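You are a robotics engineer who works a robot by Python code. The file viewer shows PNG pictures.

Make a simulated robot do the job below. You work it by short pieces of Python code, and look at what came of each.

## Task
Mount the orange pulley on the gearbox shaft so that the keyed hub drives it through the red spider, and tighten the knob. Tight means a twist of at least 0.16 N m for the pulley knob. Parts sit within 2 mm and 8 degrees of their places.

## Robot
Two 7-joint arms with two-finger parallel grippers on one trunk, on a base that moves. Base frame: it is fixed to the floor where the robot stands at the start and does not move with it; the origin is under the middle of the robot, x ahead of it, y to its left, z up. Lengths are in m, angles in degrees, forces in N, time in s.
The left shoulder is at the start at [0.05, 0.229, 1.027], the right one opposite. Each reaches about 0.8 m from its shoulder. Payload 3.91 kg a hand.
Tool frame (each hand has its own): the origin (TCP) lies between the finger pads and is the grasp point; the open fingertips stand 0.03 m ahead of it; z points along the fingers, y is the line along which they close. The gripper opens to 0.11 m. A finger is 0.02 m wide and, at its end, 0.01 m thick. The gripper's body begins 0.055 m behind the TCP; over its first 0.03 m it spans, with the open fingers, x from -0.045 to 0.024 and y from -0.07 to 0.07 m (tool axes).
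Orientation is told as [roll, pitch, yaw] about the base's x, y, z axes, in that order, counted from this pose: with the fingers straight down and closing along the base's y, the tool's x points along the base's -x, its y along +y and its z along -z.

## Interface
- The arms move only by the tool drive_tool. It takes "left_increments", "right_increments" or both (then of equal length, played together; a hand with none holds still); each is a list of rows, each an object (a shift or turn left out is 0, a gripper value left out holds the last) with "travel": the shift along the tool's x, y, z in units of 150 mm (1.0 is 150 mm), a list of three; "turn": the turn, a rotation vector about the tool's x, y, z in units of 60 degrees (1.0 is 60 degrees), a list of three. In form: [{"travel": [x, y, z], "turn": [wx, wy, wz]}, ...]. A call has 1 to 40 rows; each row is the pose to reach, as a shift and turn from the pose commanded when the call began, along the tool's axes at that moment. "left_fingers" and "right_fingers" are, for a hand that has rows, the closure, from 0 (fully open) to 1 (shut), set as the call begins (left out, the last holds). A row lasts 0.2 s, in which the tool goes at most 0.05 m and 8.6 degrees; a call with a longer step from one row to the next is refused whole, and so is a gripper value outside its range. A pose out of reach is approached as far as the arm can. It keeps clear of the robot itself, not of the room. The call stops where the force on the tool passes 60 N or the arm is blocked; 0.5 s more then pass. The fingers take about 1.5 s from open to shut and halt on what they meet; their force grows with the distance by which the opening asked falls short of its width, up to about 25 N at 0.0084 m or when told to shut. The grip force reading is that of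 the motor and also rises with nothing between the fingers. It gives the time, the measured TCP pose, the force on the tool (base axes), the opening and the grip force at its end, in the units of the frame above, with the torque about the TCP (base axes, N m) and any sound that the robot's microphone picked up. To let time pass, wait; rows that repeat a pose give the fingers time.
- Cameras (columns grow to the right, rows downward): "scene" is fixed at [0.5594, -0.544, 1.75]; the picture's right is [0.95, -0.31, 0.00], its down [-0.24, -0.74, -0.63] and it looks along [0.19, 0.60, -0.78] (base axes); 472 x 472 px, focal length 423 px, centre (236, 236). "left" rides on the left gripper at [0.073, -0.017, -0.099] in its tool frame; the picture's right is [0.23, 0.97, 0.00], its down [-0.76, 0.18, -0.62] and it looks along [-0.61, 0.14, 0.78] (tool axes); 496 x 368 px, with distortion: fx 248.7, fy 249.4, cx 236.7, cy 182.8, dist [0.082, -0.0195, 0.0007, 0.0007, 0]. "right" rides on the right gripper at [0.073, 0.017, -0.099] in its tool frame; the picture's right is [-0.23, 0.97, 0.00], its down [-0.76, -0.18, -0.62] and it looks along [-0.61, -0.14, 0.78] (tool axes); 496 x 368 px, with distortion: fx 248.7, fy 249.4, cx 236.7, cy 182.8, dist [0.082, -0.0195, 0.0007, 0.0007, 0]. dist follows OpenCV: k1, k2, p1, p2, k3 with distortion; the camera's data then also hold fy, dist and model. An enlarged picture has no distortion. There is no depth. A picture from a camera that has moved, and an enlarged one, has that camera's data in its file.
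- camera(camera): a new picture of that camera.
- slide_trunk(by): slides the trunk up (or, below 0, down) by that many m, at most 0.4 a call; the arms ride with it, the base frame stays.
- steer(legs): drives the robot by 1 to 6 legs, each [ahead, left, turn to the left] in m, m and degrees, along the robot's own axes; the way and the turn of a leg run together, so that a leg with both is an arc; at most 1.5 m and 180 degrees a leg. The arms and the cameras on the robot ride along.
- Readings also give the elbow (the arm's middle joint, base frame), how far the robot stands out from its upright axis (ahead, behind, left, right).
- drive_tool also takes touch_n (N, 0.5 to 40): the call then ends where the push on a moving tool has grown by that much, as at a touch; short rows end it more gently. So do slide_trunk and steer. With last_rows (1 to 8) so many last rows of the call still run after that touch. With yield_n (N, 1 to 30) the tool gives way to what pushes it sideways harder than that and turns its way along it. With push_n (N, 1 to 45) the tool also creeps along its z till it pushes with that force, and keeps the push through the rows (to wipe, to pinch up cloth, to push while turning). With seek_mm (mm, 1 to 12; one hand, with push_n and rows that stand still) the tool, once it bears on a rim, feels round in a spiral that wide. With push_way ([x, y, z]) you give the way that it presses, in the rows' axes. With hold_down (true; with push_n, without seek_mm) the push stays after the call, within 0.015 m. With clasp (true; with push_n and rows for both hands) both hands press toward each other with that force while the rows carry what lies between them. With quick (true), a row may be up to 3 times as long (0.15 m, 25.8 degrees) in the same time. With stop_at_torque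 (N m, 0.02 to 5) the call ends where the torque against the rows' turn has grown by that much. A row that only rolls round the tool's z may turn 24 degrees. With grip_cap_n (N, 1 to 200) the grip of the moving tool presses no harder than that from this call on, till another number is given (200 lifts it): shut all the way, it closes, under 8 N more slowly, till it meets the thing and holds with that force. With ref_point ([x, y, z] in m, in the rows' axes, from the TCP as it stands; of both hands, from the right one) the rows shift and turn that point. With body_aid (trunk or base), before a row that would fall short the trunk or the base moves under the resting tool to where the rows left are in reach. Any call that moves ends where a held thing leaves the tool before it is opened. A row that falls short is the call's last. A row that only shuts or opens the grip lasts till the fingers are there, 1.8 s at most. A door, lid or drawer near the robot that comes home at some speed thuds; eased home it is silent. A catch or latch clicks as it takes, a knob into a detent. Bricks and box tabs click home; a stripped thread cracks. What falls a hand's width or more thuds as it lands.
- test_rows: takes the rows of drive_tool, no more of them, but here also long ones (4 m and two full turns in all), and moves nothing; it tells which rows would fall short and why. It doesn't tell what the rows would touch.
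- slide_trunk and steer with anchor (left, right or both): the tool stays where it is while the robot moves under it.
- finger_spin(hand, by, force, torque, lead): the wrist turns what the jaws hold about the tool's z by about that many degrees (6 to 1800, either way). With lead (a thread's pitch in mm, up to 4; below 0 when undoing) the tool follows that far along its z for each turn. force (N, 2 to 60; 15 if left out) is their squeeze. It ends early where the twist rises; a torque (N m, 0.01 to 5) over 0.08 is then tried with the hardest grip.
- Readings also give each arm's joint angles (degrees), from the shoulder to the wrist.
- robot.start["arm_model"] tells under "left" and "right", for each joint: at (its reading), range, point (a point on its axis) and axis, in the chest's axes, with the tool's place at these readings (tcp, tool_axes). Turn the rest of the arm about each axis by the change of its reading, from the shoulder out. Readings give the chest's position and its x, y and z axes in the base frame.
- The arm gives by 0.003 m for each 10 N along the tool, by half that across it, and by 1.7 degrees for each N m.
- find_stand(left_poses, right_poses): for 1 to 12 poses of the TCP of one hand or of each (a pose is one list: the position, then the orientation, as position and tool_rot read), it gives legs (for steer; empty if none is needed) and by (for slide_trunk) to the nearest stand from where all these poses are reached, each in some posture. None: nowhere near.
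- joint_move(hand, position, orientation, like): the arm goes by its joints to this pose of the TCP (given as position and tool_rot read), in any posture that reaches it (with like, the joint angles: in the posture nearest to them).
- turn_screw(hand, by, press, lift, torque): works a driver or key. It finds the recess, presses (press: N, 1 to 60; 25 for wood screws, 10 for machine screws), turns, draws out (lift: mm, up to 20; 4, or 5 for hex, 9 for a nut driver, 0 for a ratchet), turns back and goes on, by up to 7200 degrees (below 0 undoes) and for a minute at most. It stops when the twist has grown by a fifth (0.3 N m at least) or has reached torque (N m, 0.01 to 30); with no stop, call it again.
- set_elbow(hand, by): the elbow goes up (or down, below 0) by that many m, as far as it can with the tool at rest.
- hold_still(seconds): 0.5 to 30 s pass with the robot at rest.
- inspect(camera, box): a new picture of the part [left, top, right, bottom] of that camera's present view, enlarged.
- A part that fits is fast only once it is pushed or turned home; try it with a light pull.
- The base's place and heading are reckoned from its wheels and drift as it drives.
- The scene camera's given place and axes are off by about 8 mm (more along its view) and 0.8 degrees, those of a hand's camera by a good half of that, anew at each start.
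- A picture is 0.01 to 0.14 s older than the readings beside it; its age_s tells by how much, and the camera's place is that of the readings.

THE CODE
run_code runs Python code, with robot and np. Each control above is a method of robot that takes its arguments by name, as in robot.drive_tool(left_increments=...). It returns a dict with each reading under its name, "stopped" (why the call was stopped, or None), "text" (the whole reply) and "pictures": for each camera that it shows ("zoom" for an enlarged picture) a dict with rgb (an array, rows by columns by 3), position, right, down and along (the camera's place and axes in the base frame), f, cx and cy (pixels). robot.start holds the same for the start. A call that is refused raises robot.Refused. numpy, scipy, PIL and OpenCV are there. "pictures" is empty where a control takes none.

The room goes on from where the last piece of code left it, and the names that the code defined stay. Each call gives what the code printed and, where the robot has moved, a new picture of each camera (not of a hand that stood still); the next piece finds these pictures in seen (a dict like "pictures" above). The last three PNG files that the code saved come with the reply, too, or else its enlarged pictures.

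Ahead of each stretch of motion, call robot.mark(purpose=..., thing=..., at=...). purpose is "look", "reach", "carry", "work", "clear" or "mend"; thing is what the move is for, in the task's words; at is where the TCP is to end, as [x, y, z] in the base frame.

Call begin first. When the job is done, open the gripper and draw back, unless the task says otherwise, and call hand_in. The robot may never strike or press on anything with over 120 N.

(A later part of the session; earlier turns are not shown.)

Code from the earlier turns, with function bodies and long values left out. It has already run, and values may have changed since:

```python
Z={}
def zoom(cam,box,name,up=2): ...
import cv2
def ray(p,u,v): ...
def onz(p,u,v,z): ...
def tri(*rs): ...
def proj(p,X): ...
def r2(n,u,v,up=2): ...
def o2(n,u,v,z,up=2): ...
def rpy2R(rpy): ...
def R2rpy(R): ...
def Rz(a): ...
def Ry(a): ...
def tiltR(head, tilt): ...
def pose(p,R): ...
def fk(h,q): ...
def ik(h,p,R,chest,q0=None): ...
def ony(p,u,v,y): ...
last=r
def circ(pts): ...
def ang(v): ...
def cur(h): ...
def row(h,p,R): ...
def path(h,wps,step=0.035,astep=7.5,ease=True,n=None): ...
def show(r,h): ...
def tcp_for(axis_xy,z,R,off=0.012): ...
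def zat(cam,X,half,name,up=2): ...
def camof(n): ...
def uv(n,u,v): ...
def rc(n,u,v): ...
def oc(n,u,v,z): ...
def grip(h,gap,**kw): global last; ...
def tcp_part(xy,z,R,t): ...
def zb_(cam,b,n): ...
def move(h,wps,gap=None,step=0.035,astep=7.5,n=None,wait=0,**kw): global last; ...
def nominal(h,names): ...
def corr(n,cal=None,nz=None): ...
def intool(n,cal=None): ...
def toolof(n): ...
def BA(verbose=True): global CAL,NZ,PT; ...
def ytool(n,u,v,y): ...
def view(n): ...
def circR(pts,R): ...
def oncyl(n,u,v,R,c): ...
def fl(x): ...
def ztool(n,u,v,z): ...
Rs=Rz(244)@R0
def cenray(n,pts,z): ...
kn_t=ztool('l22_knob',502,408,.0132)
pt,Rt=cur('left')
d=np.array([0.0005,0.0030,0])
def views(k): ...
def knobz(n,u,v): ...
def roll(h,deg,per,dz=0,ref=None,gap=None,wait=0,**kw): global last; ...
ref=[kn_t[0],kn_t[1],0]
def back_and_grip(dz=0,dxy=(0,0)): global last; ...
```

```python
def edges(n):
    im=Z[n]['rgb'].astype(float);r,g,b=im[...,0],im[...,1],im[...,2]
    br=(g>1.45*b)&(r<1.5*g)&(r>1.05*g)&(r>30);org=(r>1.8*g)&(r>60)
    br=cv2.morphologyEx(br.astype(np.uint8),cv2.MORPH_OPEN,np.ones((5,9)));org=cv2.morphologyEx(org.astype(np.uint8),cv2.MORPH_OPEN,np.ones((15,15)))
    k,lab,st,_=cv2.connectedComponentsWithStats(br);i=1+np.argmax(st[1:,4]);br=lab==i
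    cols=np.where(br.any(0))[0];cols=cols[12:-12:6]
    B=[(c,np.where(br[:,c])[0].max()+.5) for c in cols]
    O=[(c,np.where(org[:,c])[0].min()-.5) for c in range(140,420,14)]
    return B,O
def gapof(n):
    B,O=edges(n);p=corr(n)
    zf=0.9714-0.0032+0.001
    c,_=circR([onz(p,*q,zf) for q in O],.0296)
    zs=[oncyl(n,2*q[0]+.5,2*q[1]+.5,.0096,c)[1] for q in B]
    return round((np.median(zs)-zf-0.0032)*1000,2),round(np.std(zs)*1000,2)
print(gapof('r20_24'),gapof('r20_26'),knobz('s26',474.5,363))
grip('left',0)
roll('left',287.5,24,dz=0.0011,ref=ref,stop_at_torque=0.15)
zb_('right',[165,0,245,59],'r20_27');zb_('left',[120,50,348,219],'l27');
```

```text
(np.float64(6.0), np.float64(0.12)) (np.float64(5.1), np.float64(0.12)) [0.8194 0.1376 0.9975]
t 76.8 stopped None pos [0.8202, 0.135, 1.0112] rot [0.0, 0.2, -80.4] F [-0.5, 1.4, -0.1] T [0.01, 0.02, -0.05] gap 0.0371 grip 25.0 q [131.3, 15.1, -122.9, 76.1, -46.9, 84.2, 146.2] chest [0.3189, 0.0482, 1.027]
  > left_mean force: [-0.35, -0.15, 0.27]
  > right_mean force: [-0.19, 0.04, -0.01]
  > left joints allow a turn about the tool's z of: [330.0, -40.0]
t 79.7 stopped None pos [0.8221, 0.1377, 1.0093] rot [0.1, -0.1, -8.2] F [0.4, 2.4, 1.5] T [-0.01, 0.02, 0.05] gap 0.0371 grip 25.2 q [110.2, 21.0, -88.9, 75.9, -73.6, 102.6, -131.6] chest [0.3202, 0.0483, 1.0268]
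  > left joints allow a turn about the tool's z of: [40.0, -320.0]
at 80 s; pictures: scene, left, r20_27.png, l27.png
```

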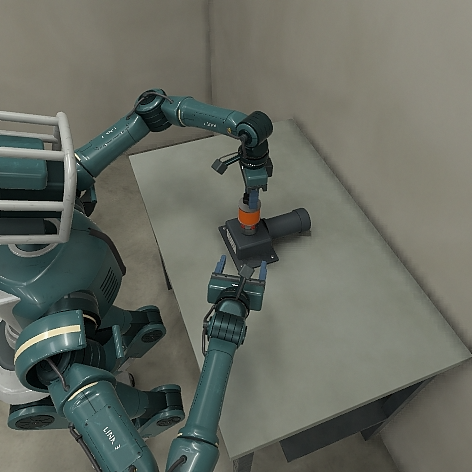

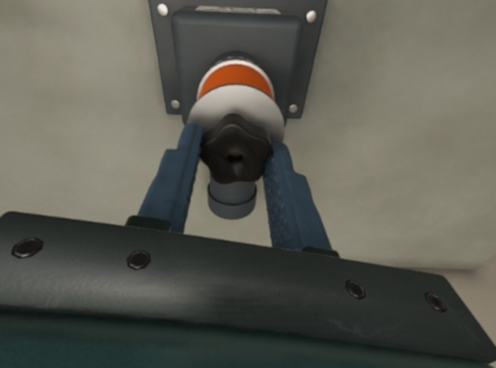

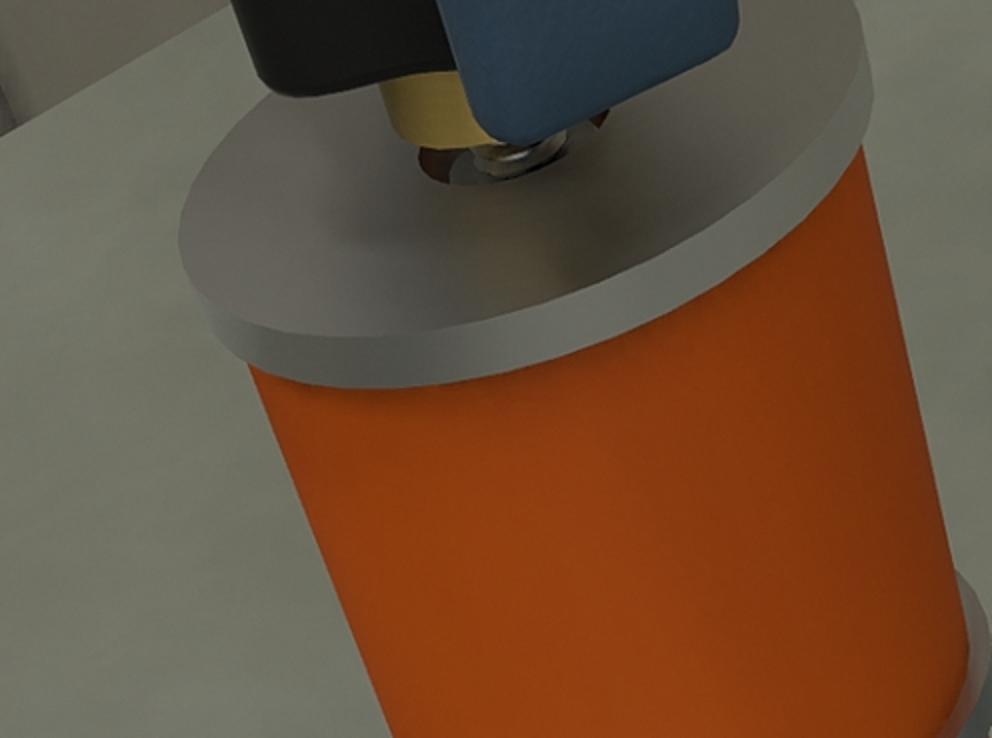

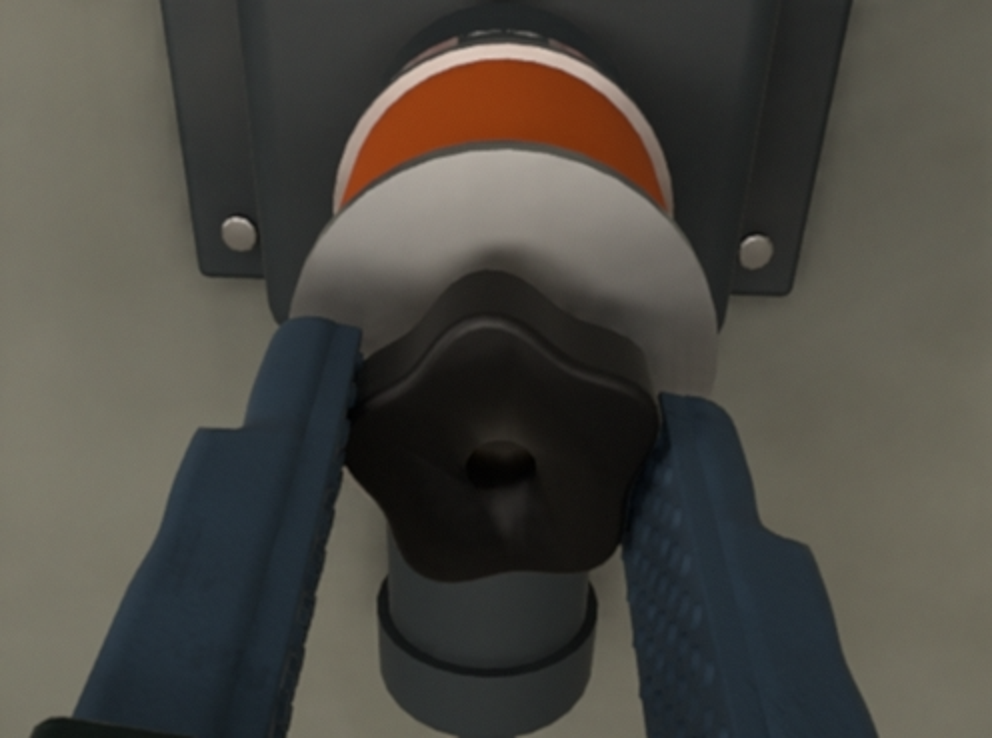

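```python
ref=[0.0021,0.0002,0]
for k in [28,29]:
    back_and_grip()
    zb_('right',[165,0,245,59],f'r20_{k}');g=gapof(f'r20_{k}');print('GAP',g)
    if g[0]<2.0: break
    grip('left',0)
    roll('left',287.5,24,dz=0.001,ref=ref,stop_at_torque=0.15)
    if last['stopped']: break
else:
    back_and_grip()
    views(30);print('GAP',gapof('r20_30'))
```

```text
t 83.0 stopped None pos [0.8188, 0.135, 1.0097] rot [0.1, 0.3, -80.2] F [0.5, 0.3, 0.0] T [0.0, -0.02, 0.01] gap 0.0501 grip 0.1 q [131.2, 15.2, -122.8, 76.5, -47.1, 84.0, 146.6] chest [0.3186, 0.0466, 1.026]
  > left joints allow a turn about the tool's z of: [330.0, -40.0]
GAP (np.float64(4.2), np.float64(0.13))
t 83.9 stopped None pos [0.8201, 0.1357, 1.0088] rot [0.3, 0.1, -80.4] F [-0.2, 0.0, 0.3] T [0.01, 0.03, -0.08] gap 0.0371 grip 24.9 q [131.1, 15.2, -122.8, 76.4, -47.2, 84.0, 146.3] chest [0.3186, 0.0466, 1.026]
  > left_mean force: [0.69, -0.18, 0.26]
  > right_mean force: [0.06, -0.02, 0.12]
  > left joints allow a turn about the tool's z of: [330.0, -40.0]
t 86.8 stopped None pos [0.8215, 0.1382, 1.0083] rot [0.1, 0.0, -8.0] F [-0.7, 2.3, -0.5] T [0.01, -0.02, 0.05] gap 0.0371 grip 24.1 q [109.2, 21.1, -87.5, 76.1, -74.6, 103.2, -131.1] chest [0.3187, 0.0467, 1.0263]
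  > left joints allow a turn about the tool's z of: [40.0, -320.0]
t 90.3 stopped None pos [0.8188, 0.1358, 1.0075] rot [0.1, 0.2, -80.3] F [-1.2, -0.2, 0.8] T [0.02, 0.0, -0.07] gap 0.05 grip 0.1 q [130.5, 15.6, -121.9, 76.5, -48.0, 84.4, 146.8] chest [0.3186, 0.0465, 1.0263]
  > left joints allow a turn about the tool's z of: [330.0, -40.0]
GAP (np.float64(3.2), np.float64(0.12))
t 91.5 stopped None pos [0.8192, 0.1357, 1.0078] rot [0.1, 0.2, -80.3] F [0.1, 0.6, -1.3] T [0.03, 0.03, -0.01] gap 0.0369 grip 24.9 q [130.4, 15.6, -121.8, 76.4, -48.0, 84.5, 146.8] chest [0.3186, 0.0466, 1.0263]
  > left_mean force: [-0.38, 0.04, -0.05]
  > right_mean force: [0.11, 0.3, 0.04]
  > left joints allow a turn about the tool's z of: [330.0, -40.0]
t 94.4 stopped None pos [0.8212, 0.1383, 1.0072] rot [0.1, 0.0, -7.8] F [0.5, 0.5, 0.5] T [-0.04, -0.03, 0.02] gap 0.0369 grip 24.8 q [108.8, 21.1, -87.1, 76.1, -74.9, 103.5, -130.8] chest [0.3187, 0.0466, 1.0265]
  > left joints allow a turn about the tool's z of: [40.0, -320.0]
t 97.7 stopped None pos [0.8202, 0.1359, 1.0073] rot [0.0, 0.0, -80.2] F [-0.7, -0.5, 0.1] T [-0.01, -0.01, 0.01] gap 0.0497 grip 0.1 q [130.6, 15.6, -122.2, 76.5, -47.7, 84.1, 146.8] chest [0.3187, 0.0466, 1.0261]
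  > left joints allow a turn about the tool's z of: [330.0, -40.0]
GAP (np.float64(2.2), np.float64(0.1))
at 98 s; pictures: scene, left, l30_knob.png, r20_30.png, s30.png
```

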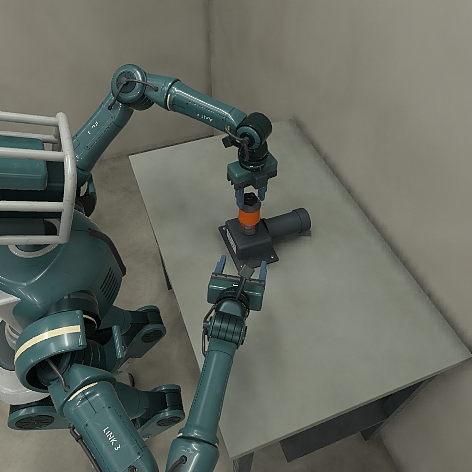

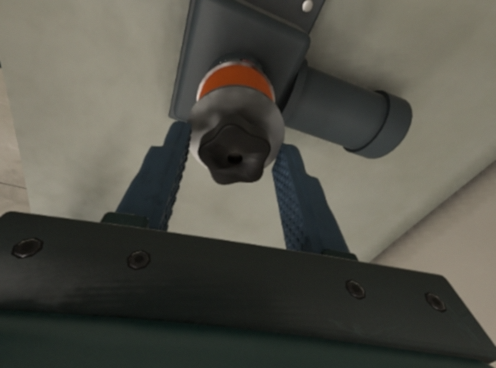

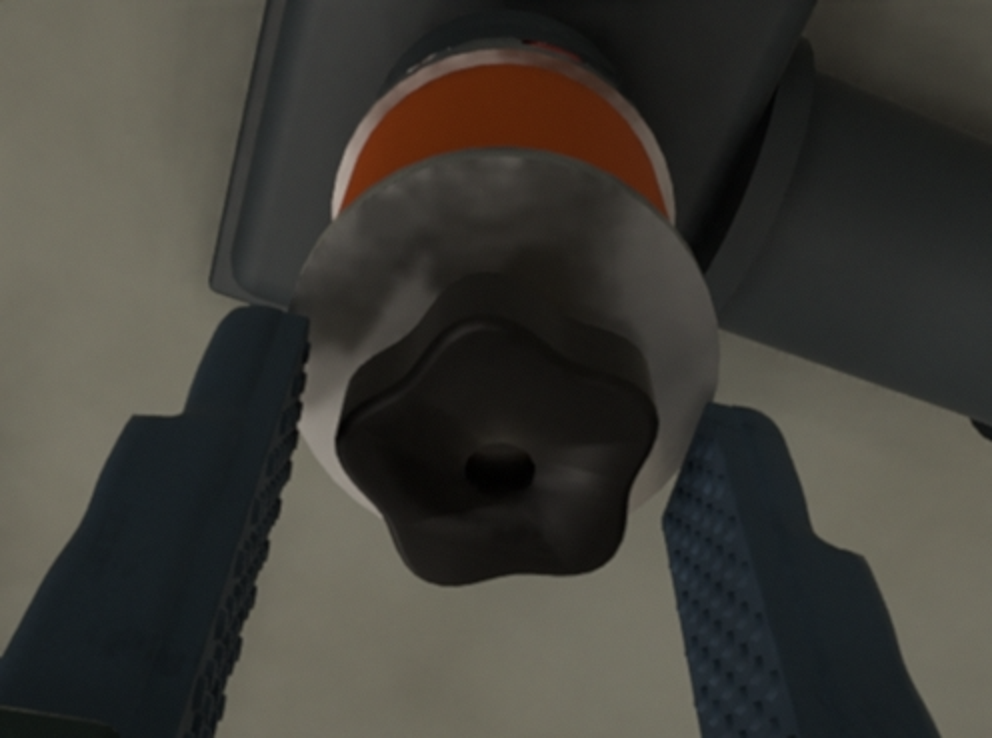

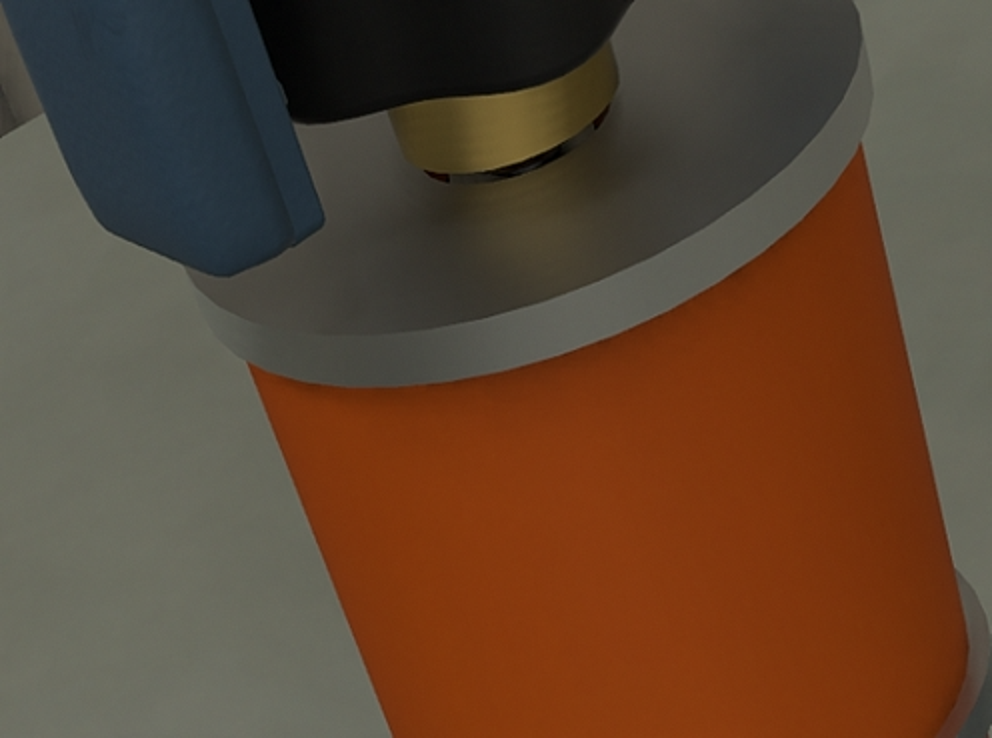

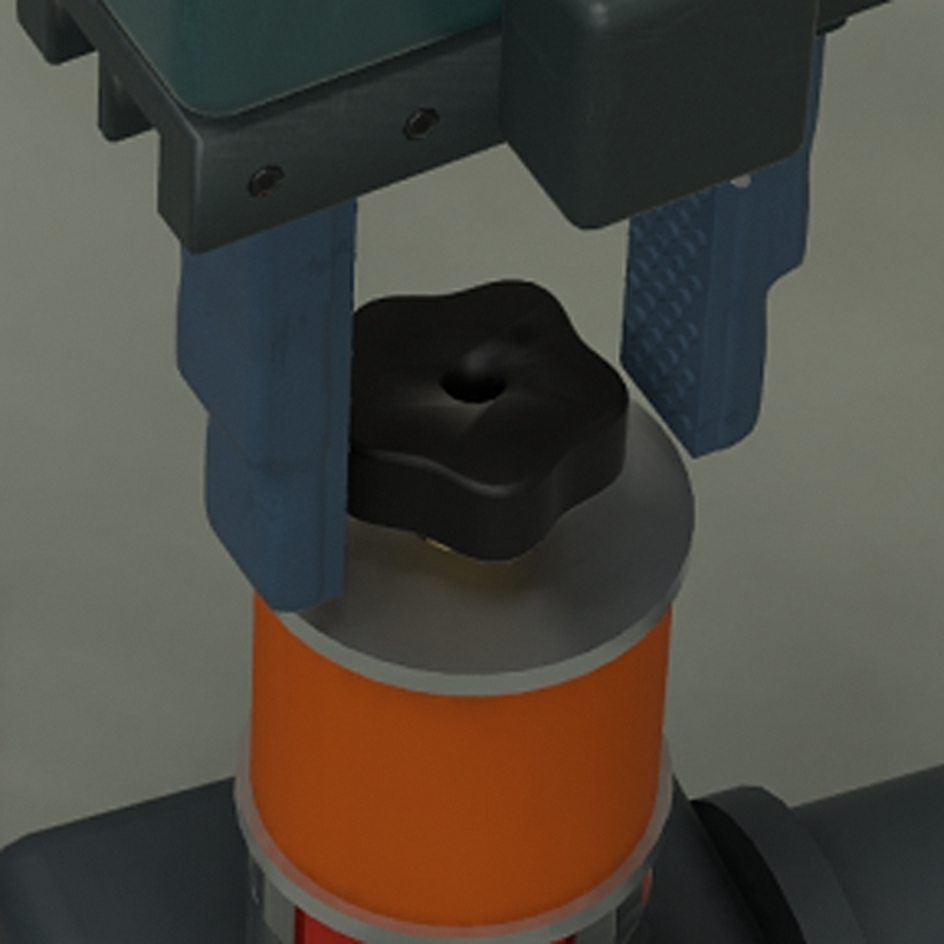

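```python
grip('left',0)
roll('left',287.5,18,dz=0.001,ref=ref,stop_at_torque=0.13)
if not last['stopped']:
    back_and_grip()
views(31);print('GAP',gapof('r20_31'))
```

```text
t 98.4 stopped None pos [0.8201, 0.1359, 1.0074] rot [0.0, 0.0, -80.3] F [0.7, -0.3, -0.4] T [0.01, -0.04, 0.03] gap 0.0369 grip 24.9 q [130.6, 15.6, -122.2, 76.5, -47.7, 84.1, 146.7] chest [0.3186, 0.0466, 1.0261]
  > left_mean force: [0.25, -0.53, 0.19]
  > right_mean force: [-0.36, 0.13, -0.16]
  > left joints allow a turn about the tool's z of: [330.0, -40.0]
t 102.2 stopped None pos [0.8222, 0.1375, 1.006] rot [0.0, -0.1, -8.2] F [0.0, 1.5, -0.9] T [0.0, 0.04, 0.08] gap 0.0369 grip 25.1 q [109.7, 21.2, -88.4, 76.2, -74.0, 102.6, -131.2] chest [0.3188, 0.0475, 1.0266]
  > left joints allow a turn about the tool's z of: [40.0, -320.0]
t 105.5 stopped None pos [0.8209, 0.1357, 1.0069] rot [-0.2, 0.1, -80.2] F [0.2, -0.7, -0.1] T [-0.01, 0.02, -0.04] gap 0.05 grip 0.1 q [130.0, 15.7, -121.5, 76.2, -48.3, 84.6, 146.9] chest [0.3188, 0.0473, 1.0268]
  > left joints allow a turn about the tool's z of: [330.0, -40.0]
GAP (np.float64(-2.1), np.float64(1.39))
at 105 s; pictures: scene, l31_knob.png, r20_31.png, s31.png
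```

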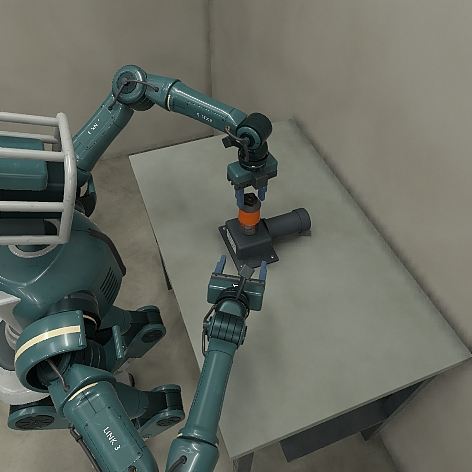

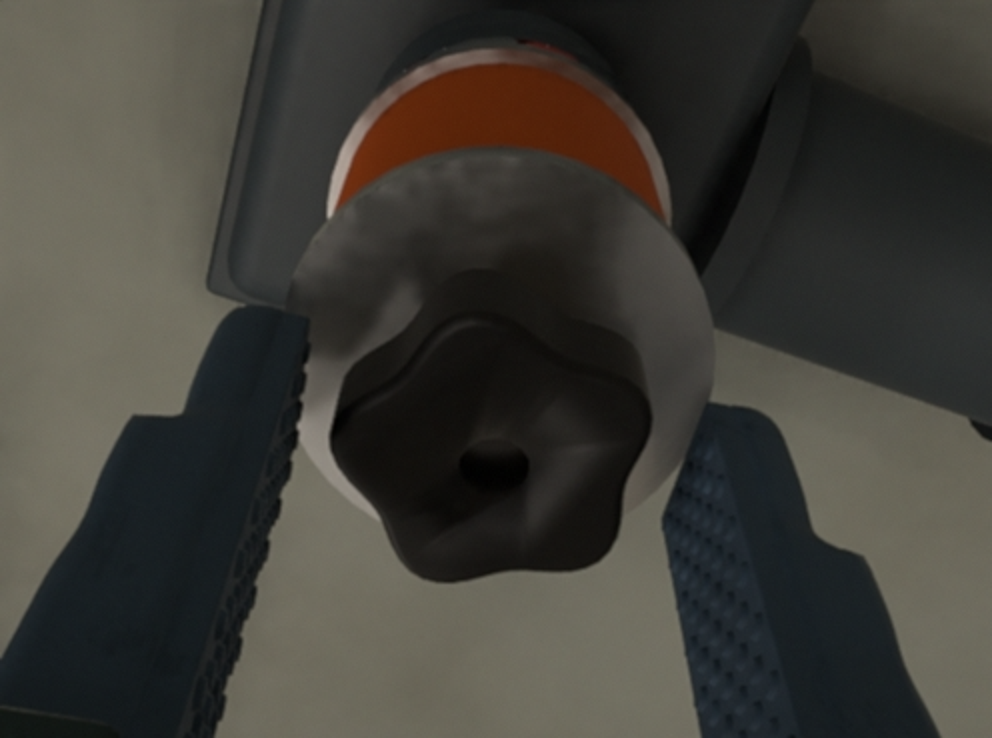

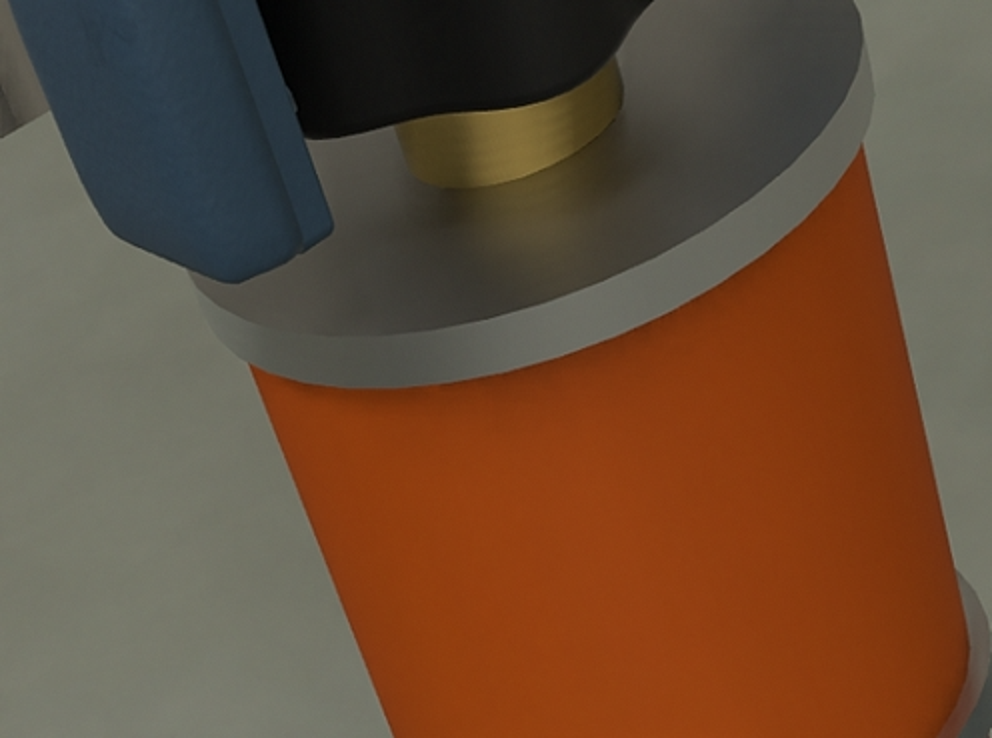

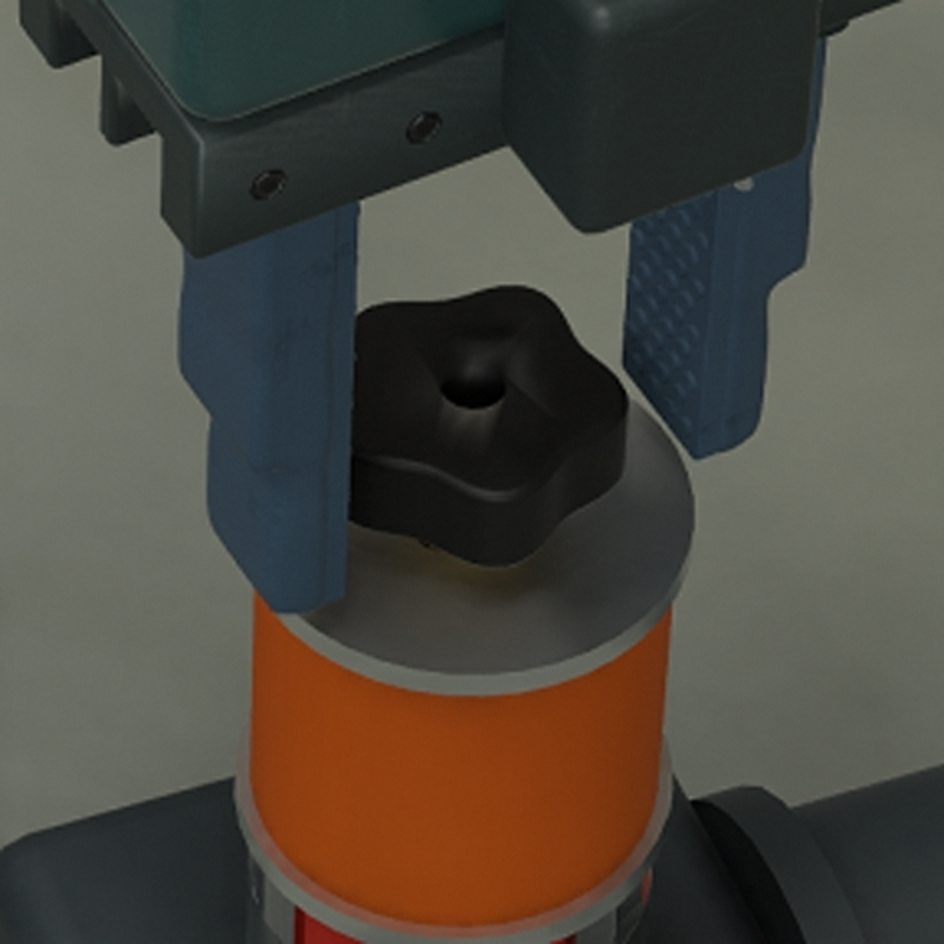

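```python
grip('left',0)
roll('left',216,6,dz=0.00075,ref=ref,stop_at_torque=0.15)
print(last['text'])
views(32)
```

```text
t 106.2 stopped None pos [0.8198, 0.1359, 1.0071] rot [-0.3, 0.1, -80.2] F [-0.1, -0.5, 0.5] T [-0.01, 0.08, -0.02] gap 0.0369 grip 24.7 q [130.1, 15.8, -121.4, 76.4, -48.3, 84.6, 147.1] chest [0.3188, 0.0474, 1.0268]
  > left_mean force: [-0.62, -0.2, 0.11]
  > right_mean force: [-0.08, 0.05, 0.14]
  > left joints allow a turn about the tool's z of: [330.0, -40.0]
t 107.7 stopped stopped in row 5 (left hand): the torque grew by the amount asked; the commanded pose is now the measured one pos [0.8182, 0.1355, 1.0076] rot [-0.1, 0.2, -102.6] F [1.1, 0.3, 0.5] T [0.02, 0.05, -0.18] gap 0.0369 grip 25.1 q [127.8, 17.1, -117.3, 76.7, -51.8, 86.6, 126.6] chest [0.3188, 0.0474, 1.0268]
  > left joints allow a turn about the tool's z of: [310.0, -60.0]
  > stopped in row 5 (left hand): the torque grew by the amount asked; the commanded pose is now the measured one
time_s: 107.7
left_position: [0.8182, 0.1355, 1.0076]
left_tool_rot: [-0.1, 0.2, -102.6]
left_wrist_force: [1.1, 0.3, 0.5]
left_ft_torque: [0.02, 0.05, -0.18]
left_finger_gap: 0.0369
left_gripper_force: 25.1
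left_joint angles: [127.8, 17.1, -117.3, 76.7, -51.8, 86.6, 126.6]
left_elbow: [0.6106, 0.352, 1.203]
right_position: [0.7317, -0.0587, 0.9911]
right_tool_rot: [-1.1, 71.1, -119.2]
right_wrist_force: [-0.6, 0.5, 0.1]
right_ft_torque: [0.01, 0.01, 0.01]
right_finger_gap: 0.0802
right_gripper_force: 0.0
right_joint angles: [118.8, 70.5, -116.3, 132.8, -74.4, 13.5, -8.1]
right_elbow: [0.4761, -0.4673, 1.0806]
left joints allow a turn about the tool's z of: [310.0, -60.0]
trunk travel left (down, up): [-0.246, 0.257]
robot x, y, heading: [0.3173, 0.0493, 0.2]
stands out: [0.561, 0.295, 0.376, 0.581]
chest position: [0.3188, 0.0474, 1.0268]
chest axes: [[1.0, 0.0039, -0.0001], [-0.0039, 1.0, 0.0], [0.0001, 0.0, 1.0]]
stopped in row 5 (left hand): the torque grew by the amount asked; the commanded pose is now the measured one
at 108 s; pictures: scene, left, l32_knob.png, r20_32.png, s32.png
```

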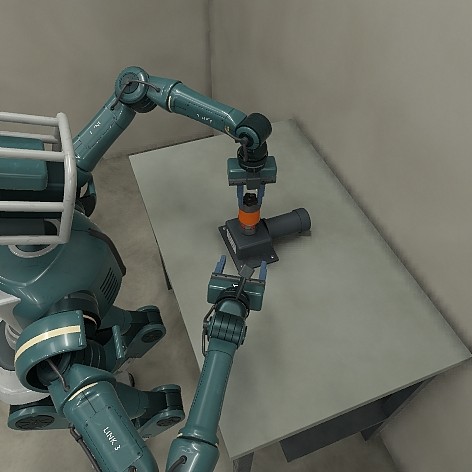

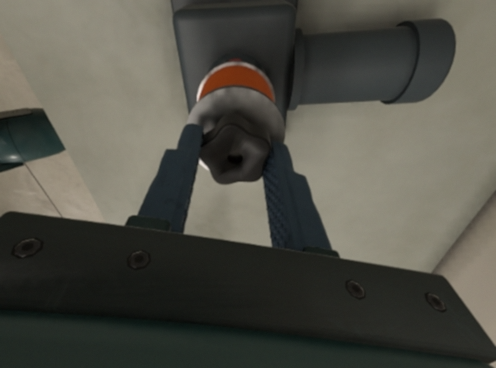

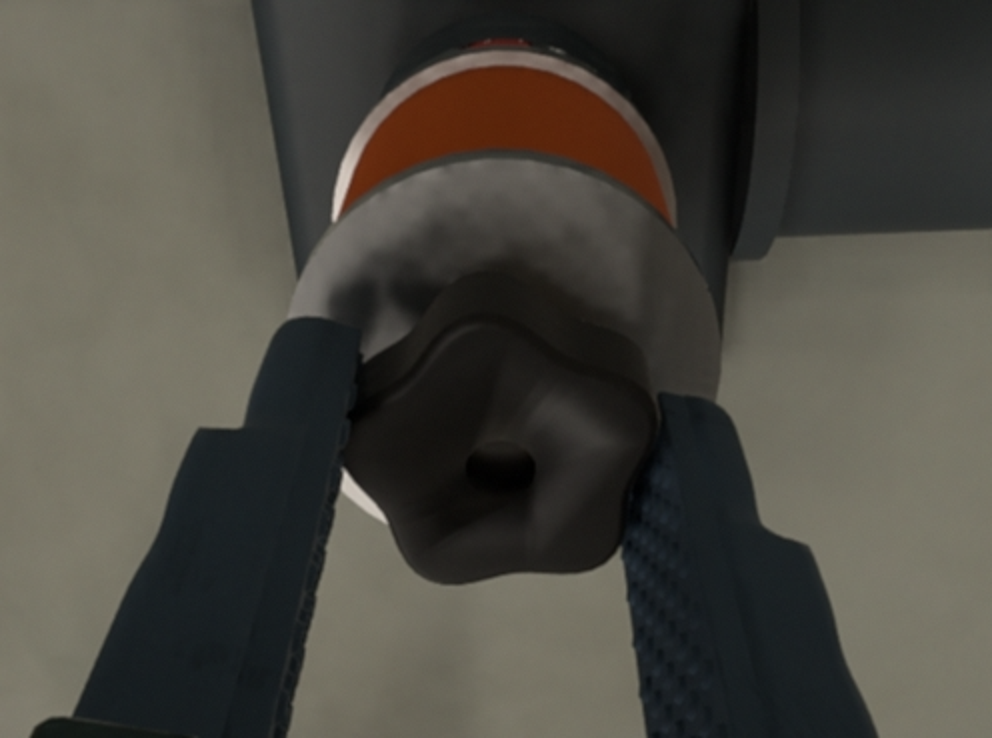

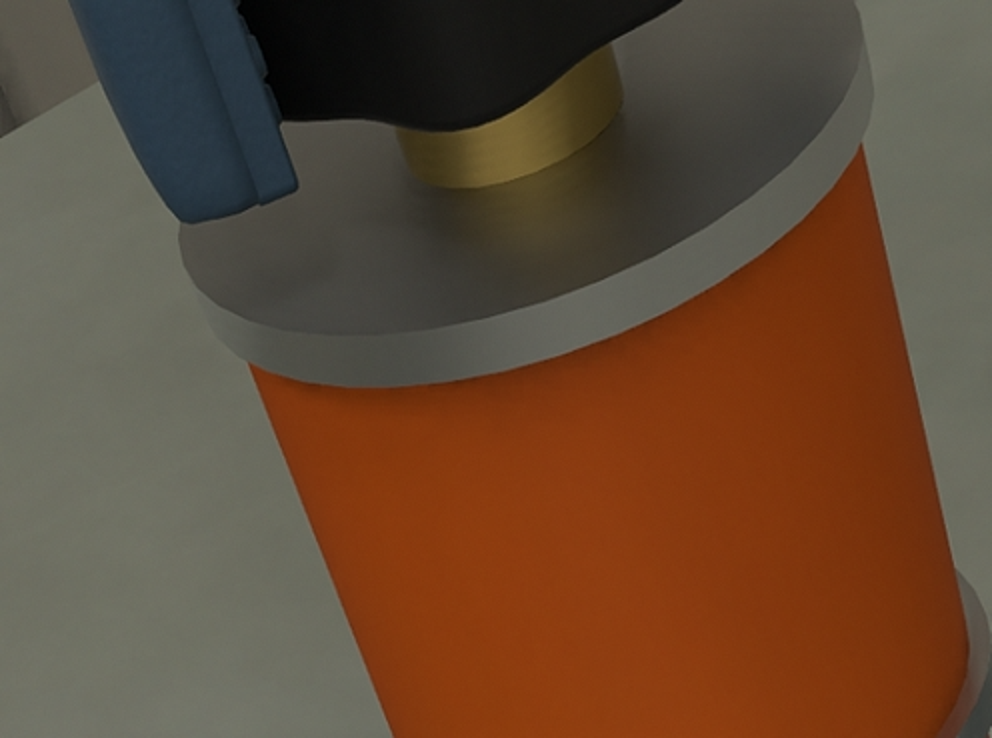

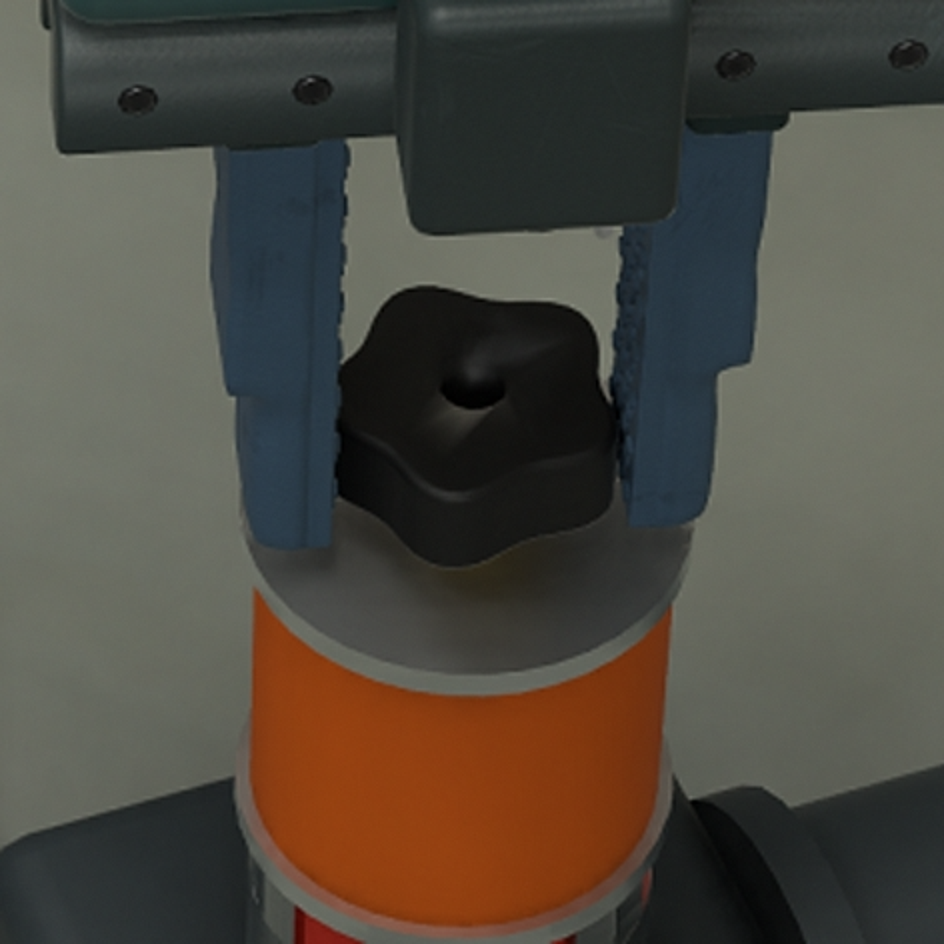

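```python
roll('left',10,1.25,dz=0.00003,ref=ref,stop_at_torque=0.5)
```

```text
t 109.5 stopped None pos [0.8178, 0.1356, 1.0076] rot [-0.2, 0.1, -111.5] F [0.0, -1.1, -0.3] T [-0.01, 0.02, 0.29] gap 0.0369 grip 25.1 q [126.9, 17.6, -115.8, 76.8, -53.1, 87.4, 118.4] chest [0.3188, 0.0474, 1.0268]
  > left joints allow a turn about the tool's z of: [300.0, -70.0]
at 110 s; pictures: scene, left
```

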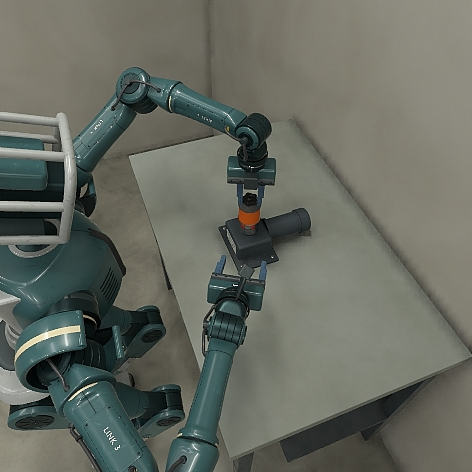

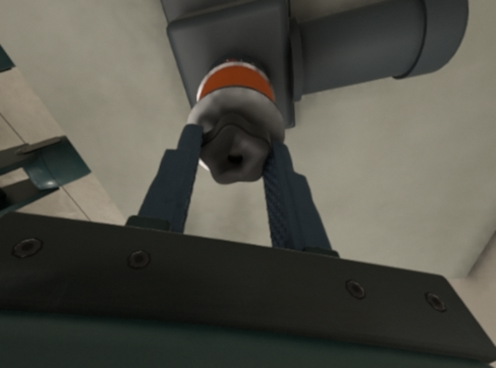

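```python
zoom('scene',[226,178,274,226],'s33')
pt,Rt=cur('left')
end=np.array([0.76,0.25,1.10])
robot.mark(purpose="clear",thing="pulley knob",at=[float(v) for v in end])
move('left',[(pt+[0,0,.05],Rt),(end,Rt)],gap=0.09,wait=2,step=0.03)
zoom('scene',[224,186,278,240],'s34')
zb_('right',[140,0,290,111],'r20_34');
print(knobz('s33',473,385))
```

```text
t 112.8 stopped None pos [0.7617, 0.2505, 1.0992] rot [-0.2, -0.1, -112.6] F [0.3, 0.4, 0.3] T [0.0, 0.02, 0.0] gap 0.0906 grip 0.1 q [140.4, 35.8, -115.1, 85.6, -51.5, 100.7, 111.8] chest [0.3188, 0.0474, 1.0268]
  > left joints allow a turn about the tool's z of: [290.0, -70.0]
[0.8193 0.1376 0.9935]
at 113 s; pictures: scene, left, s33.png, s34.png, r20_34.png
```

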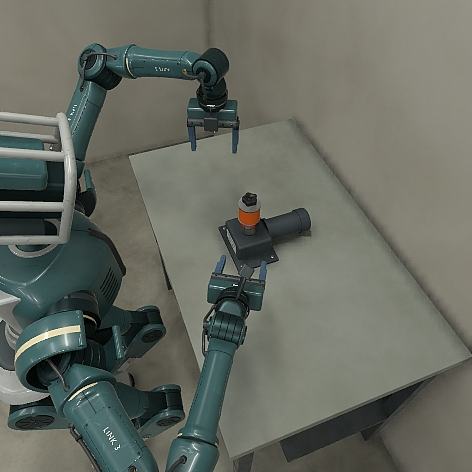

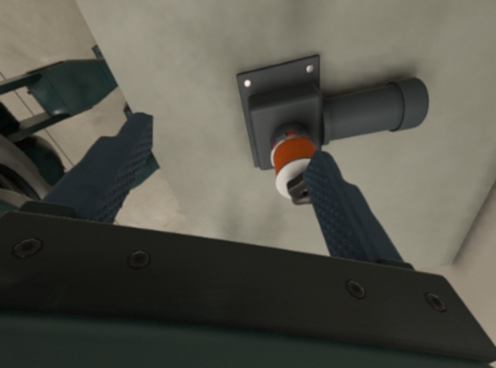

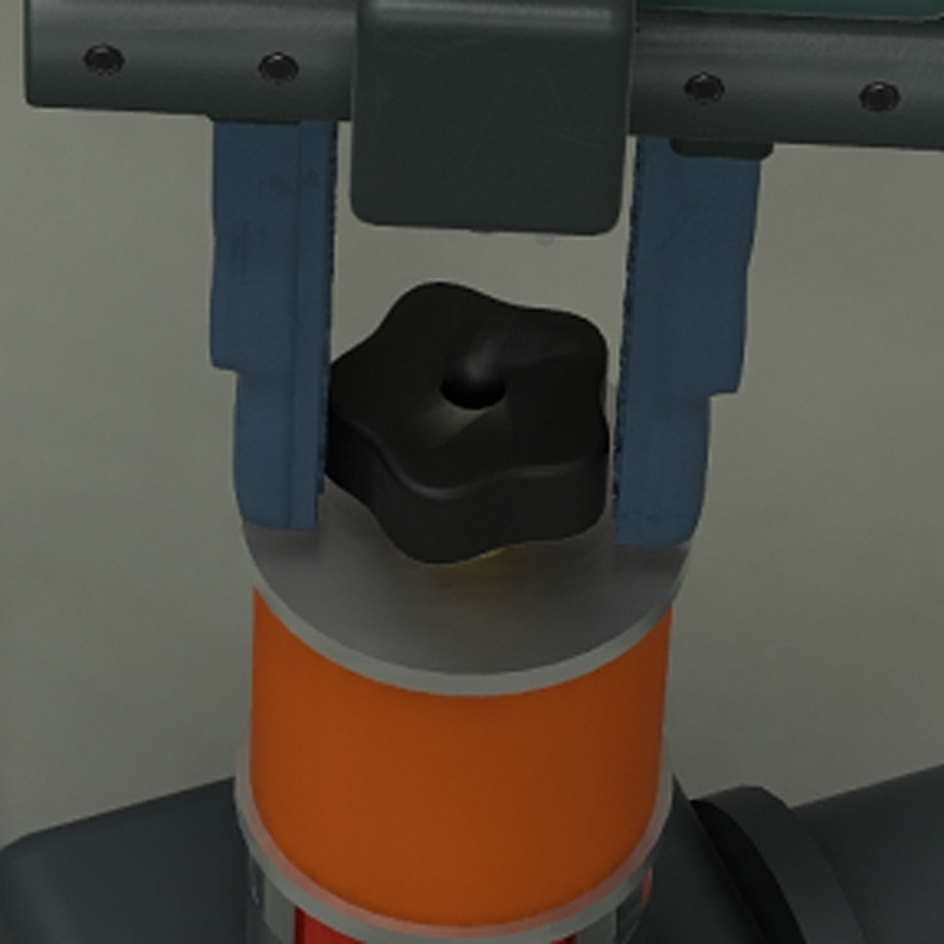

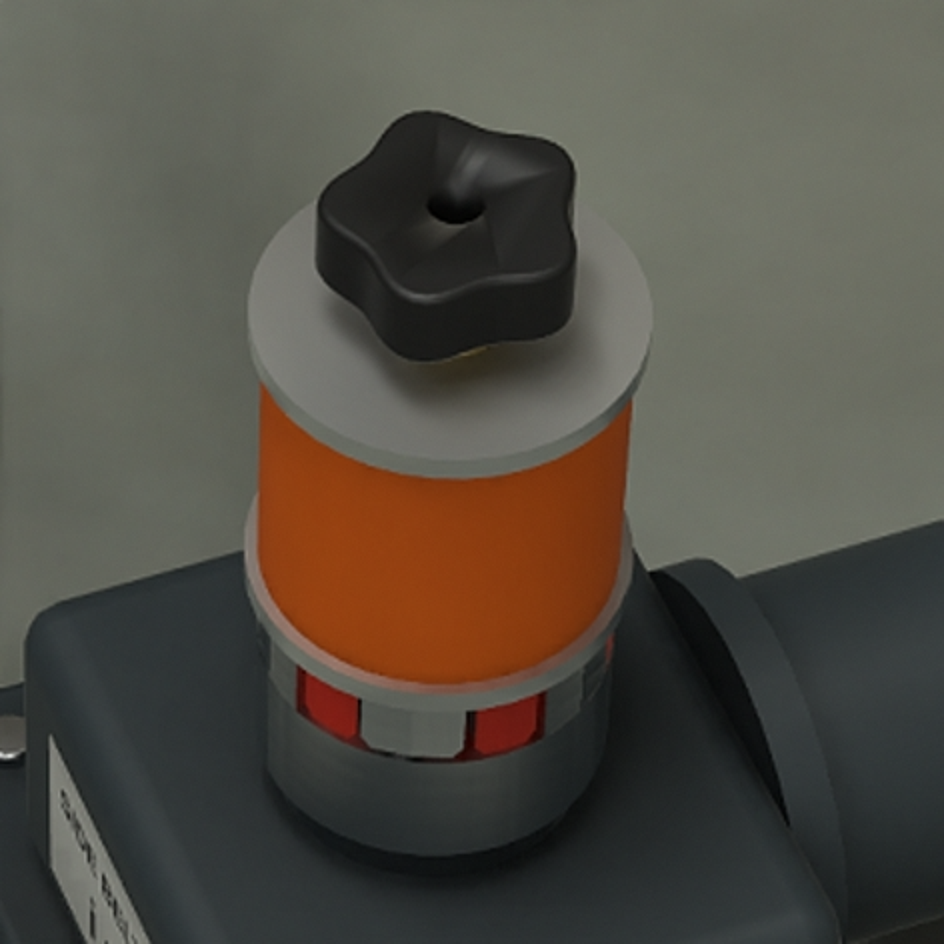

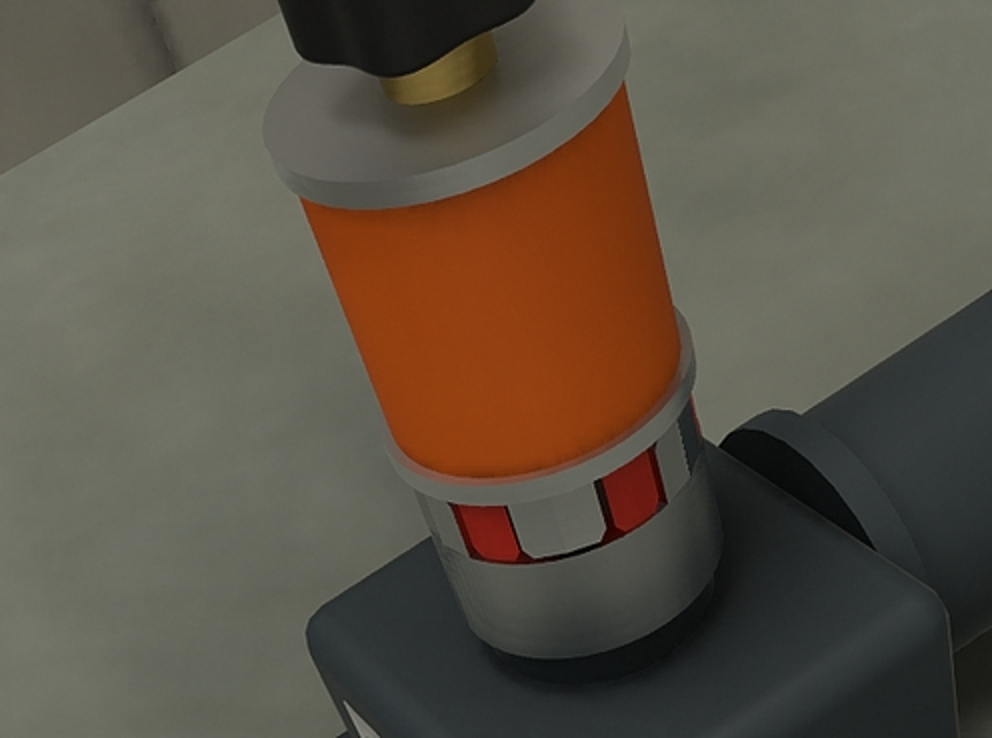

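Request:
hand_in()

```text
Handed in.
```

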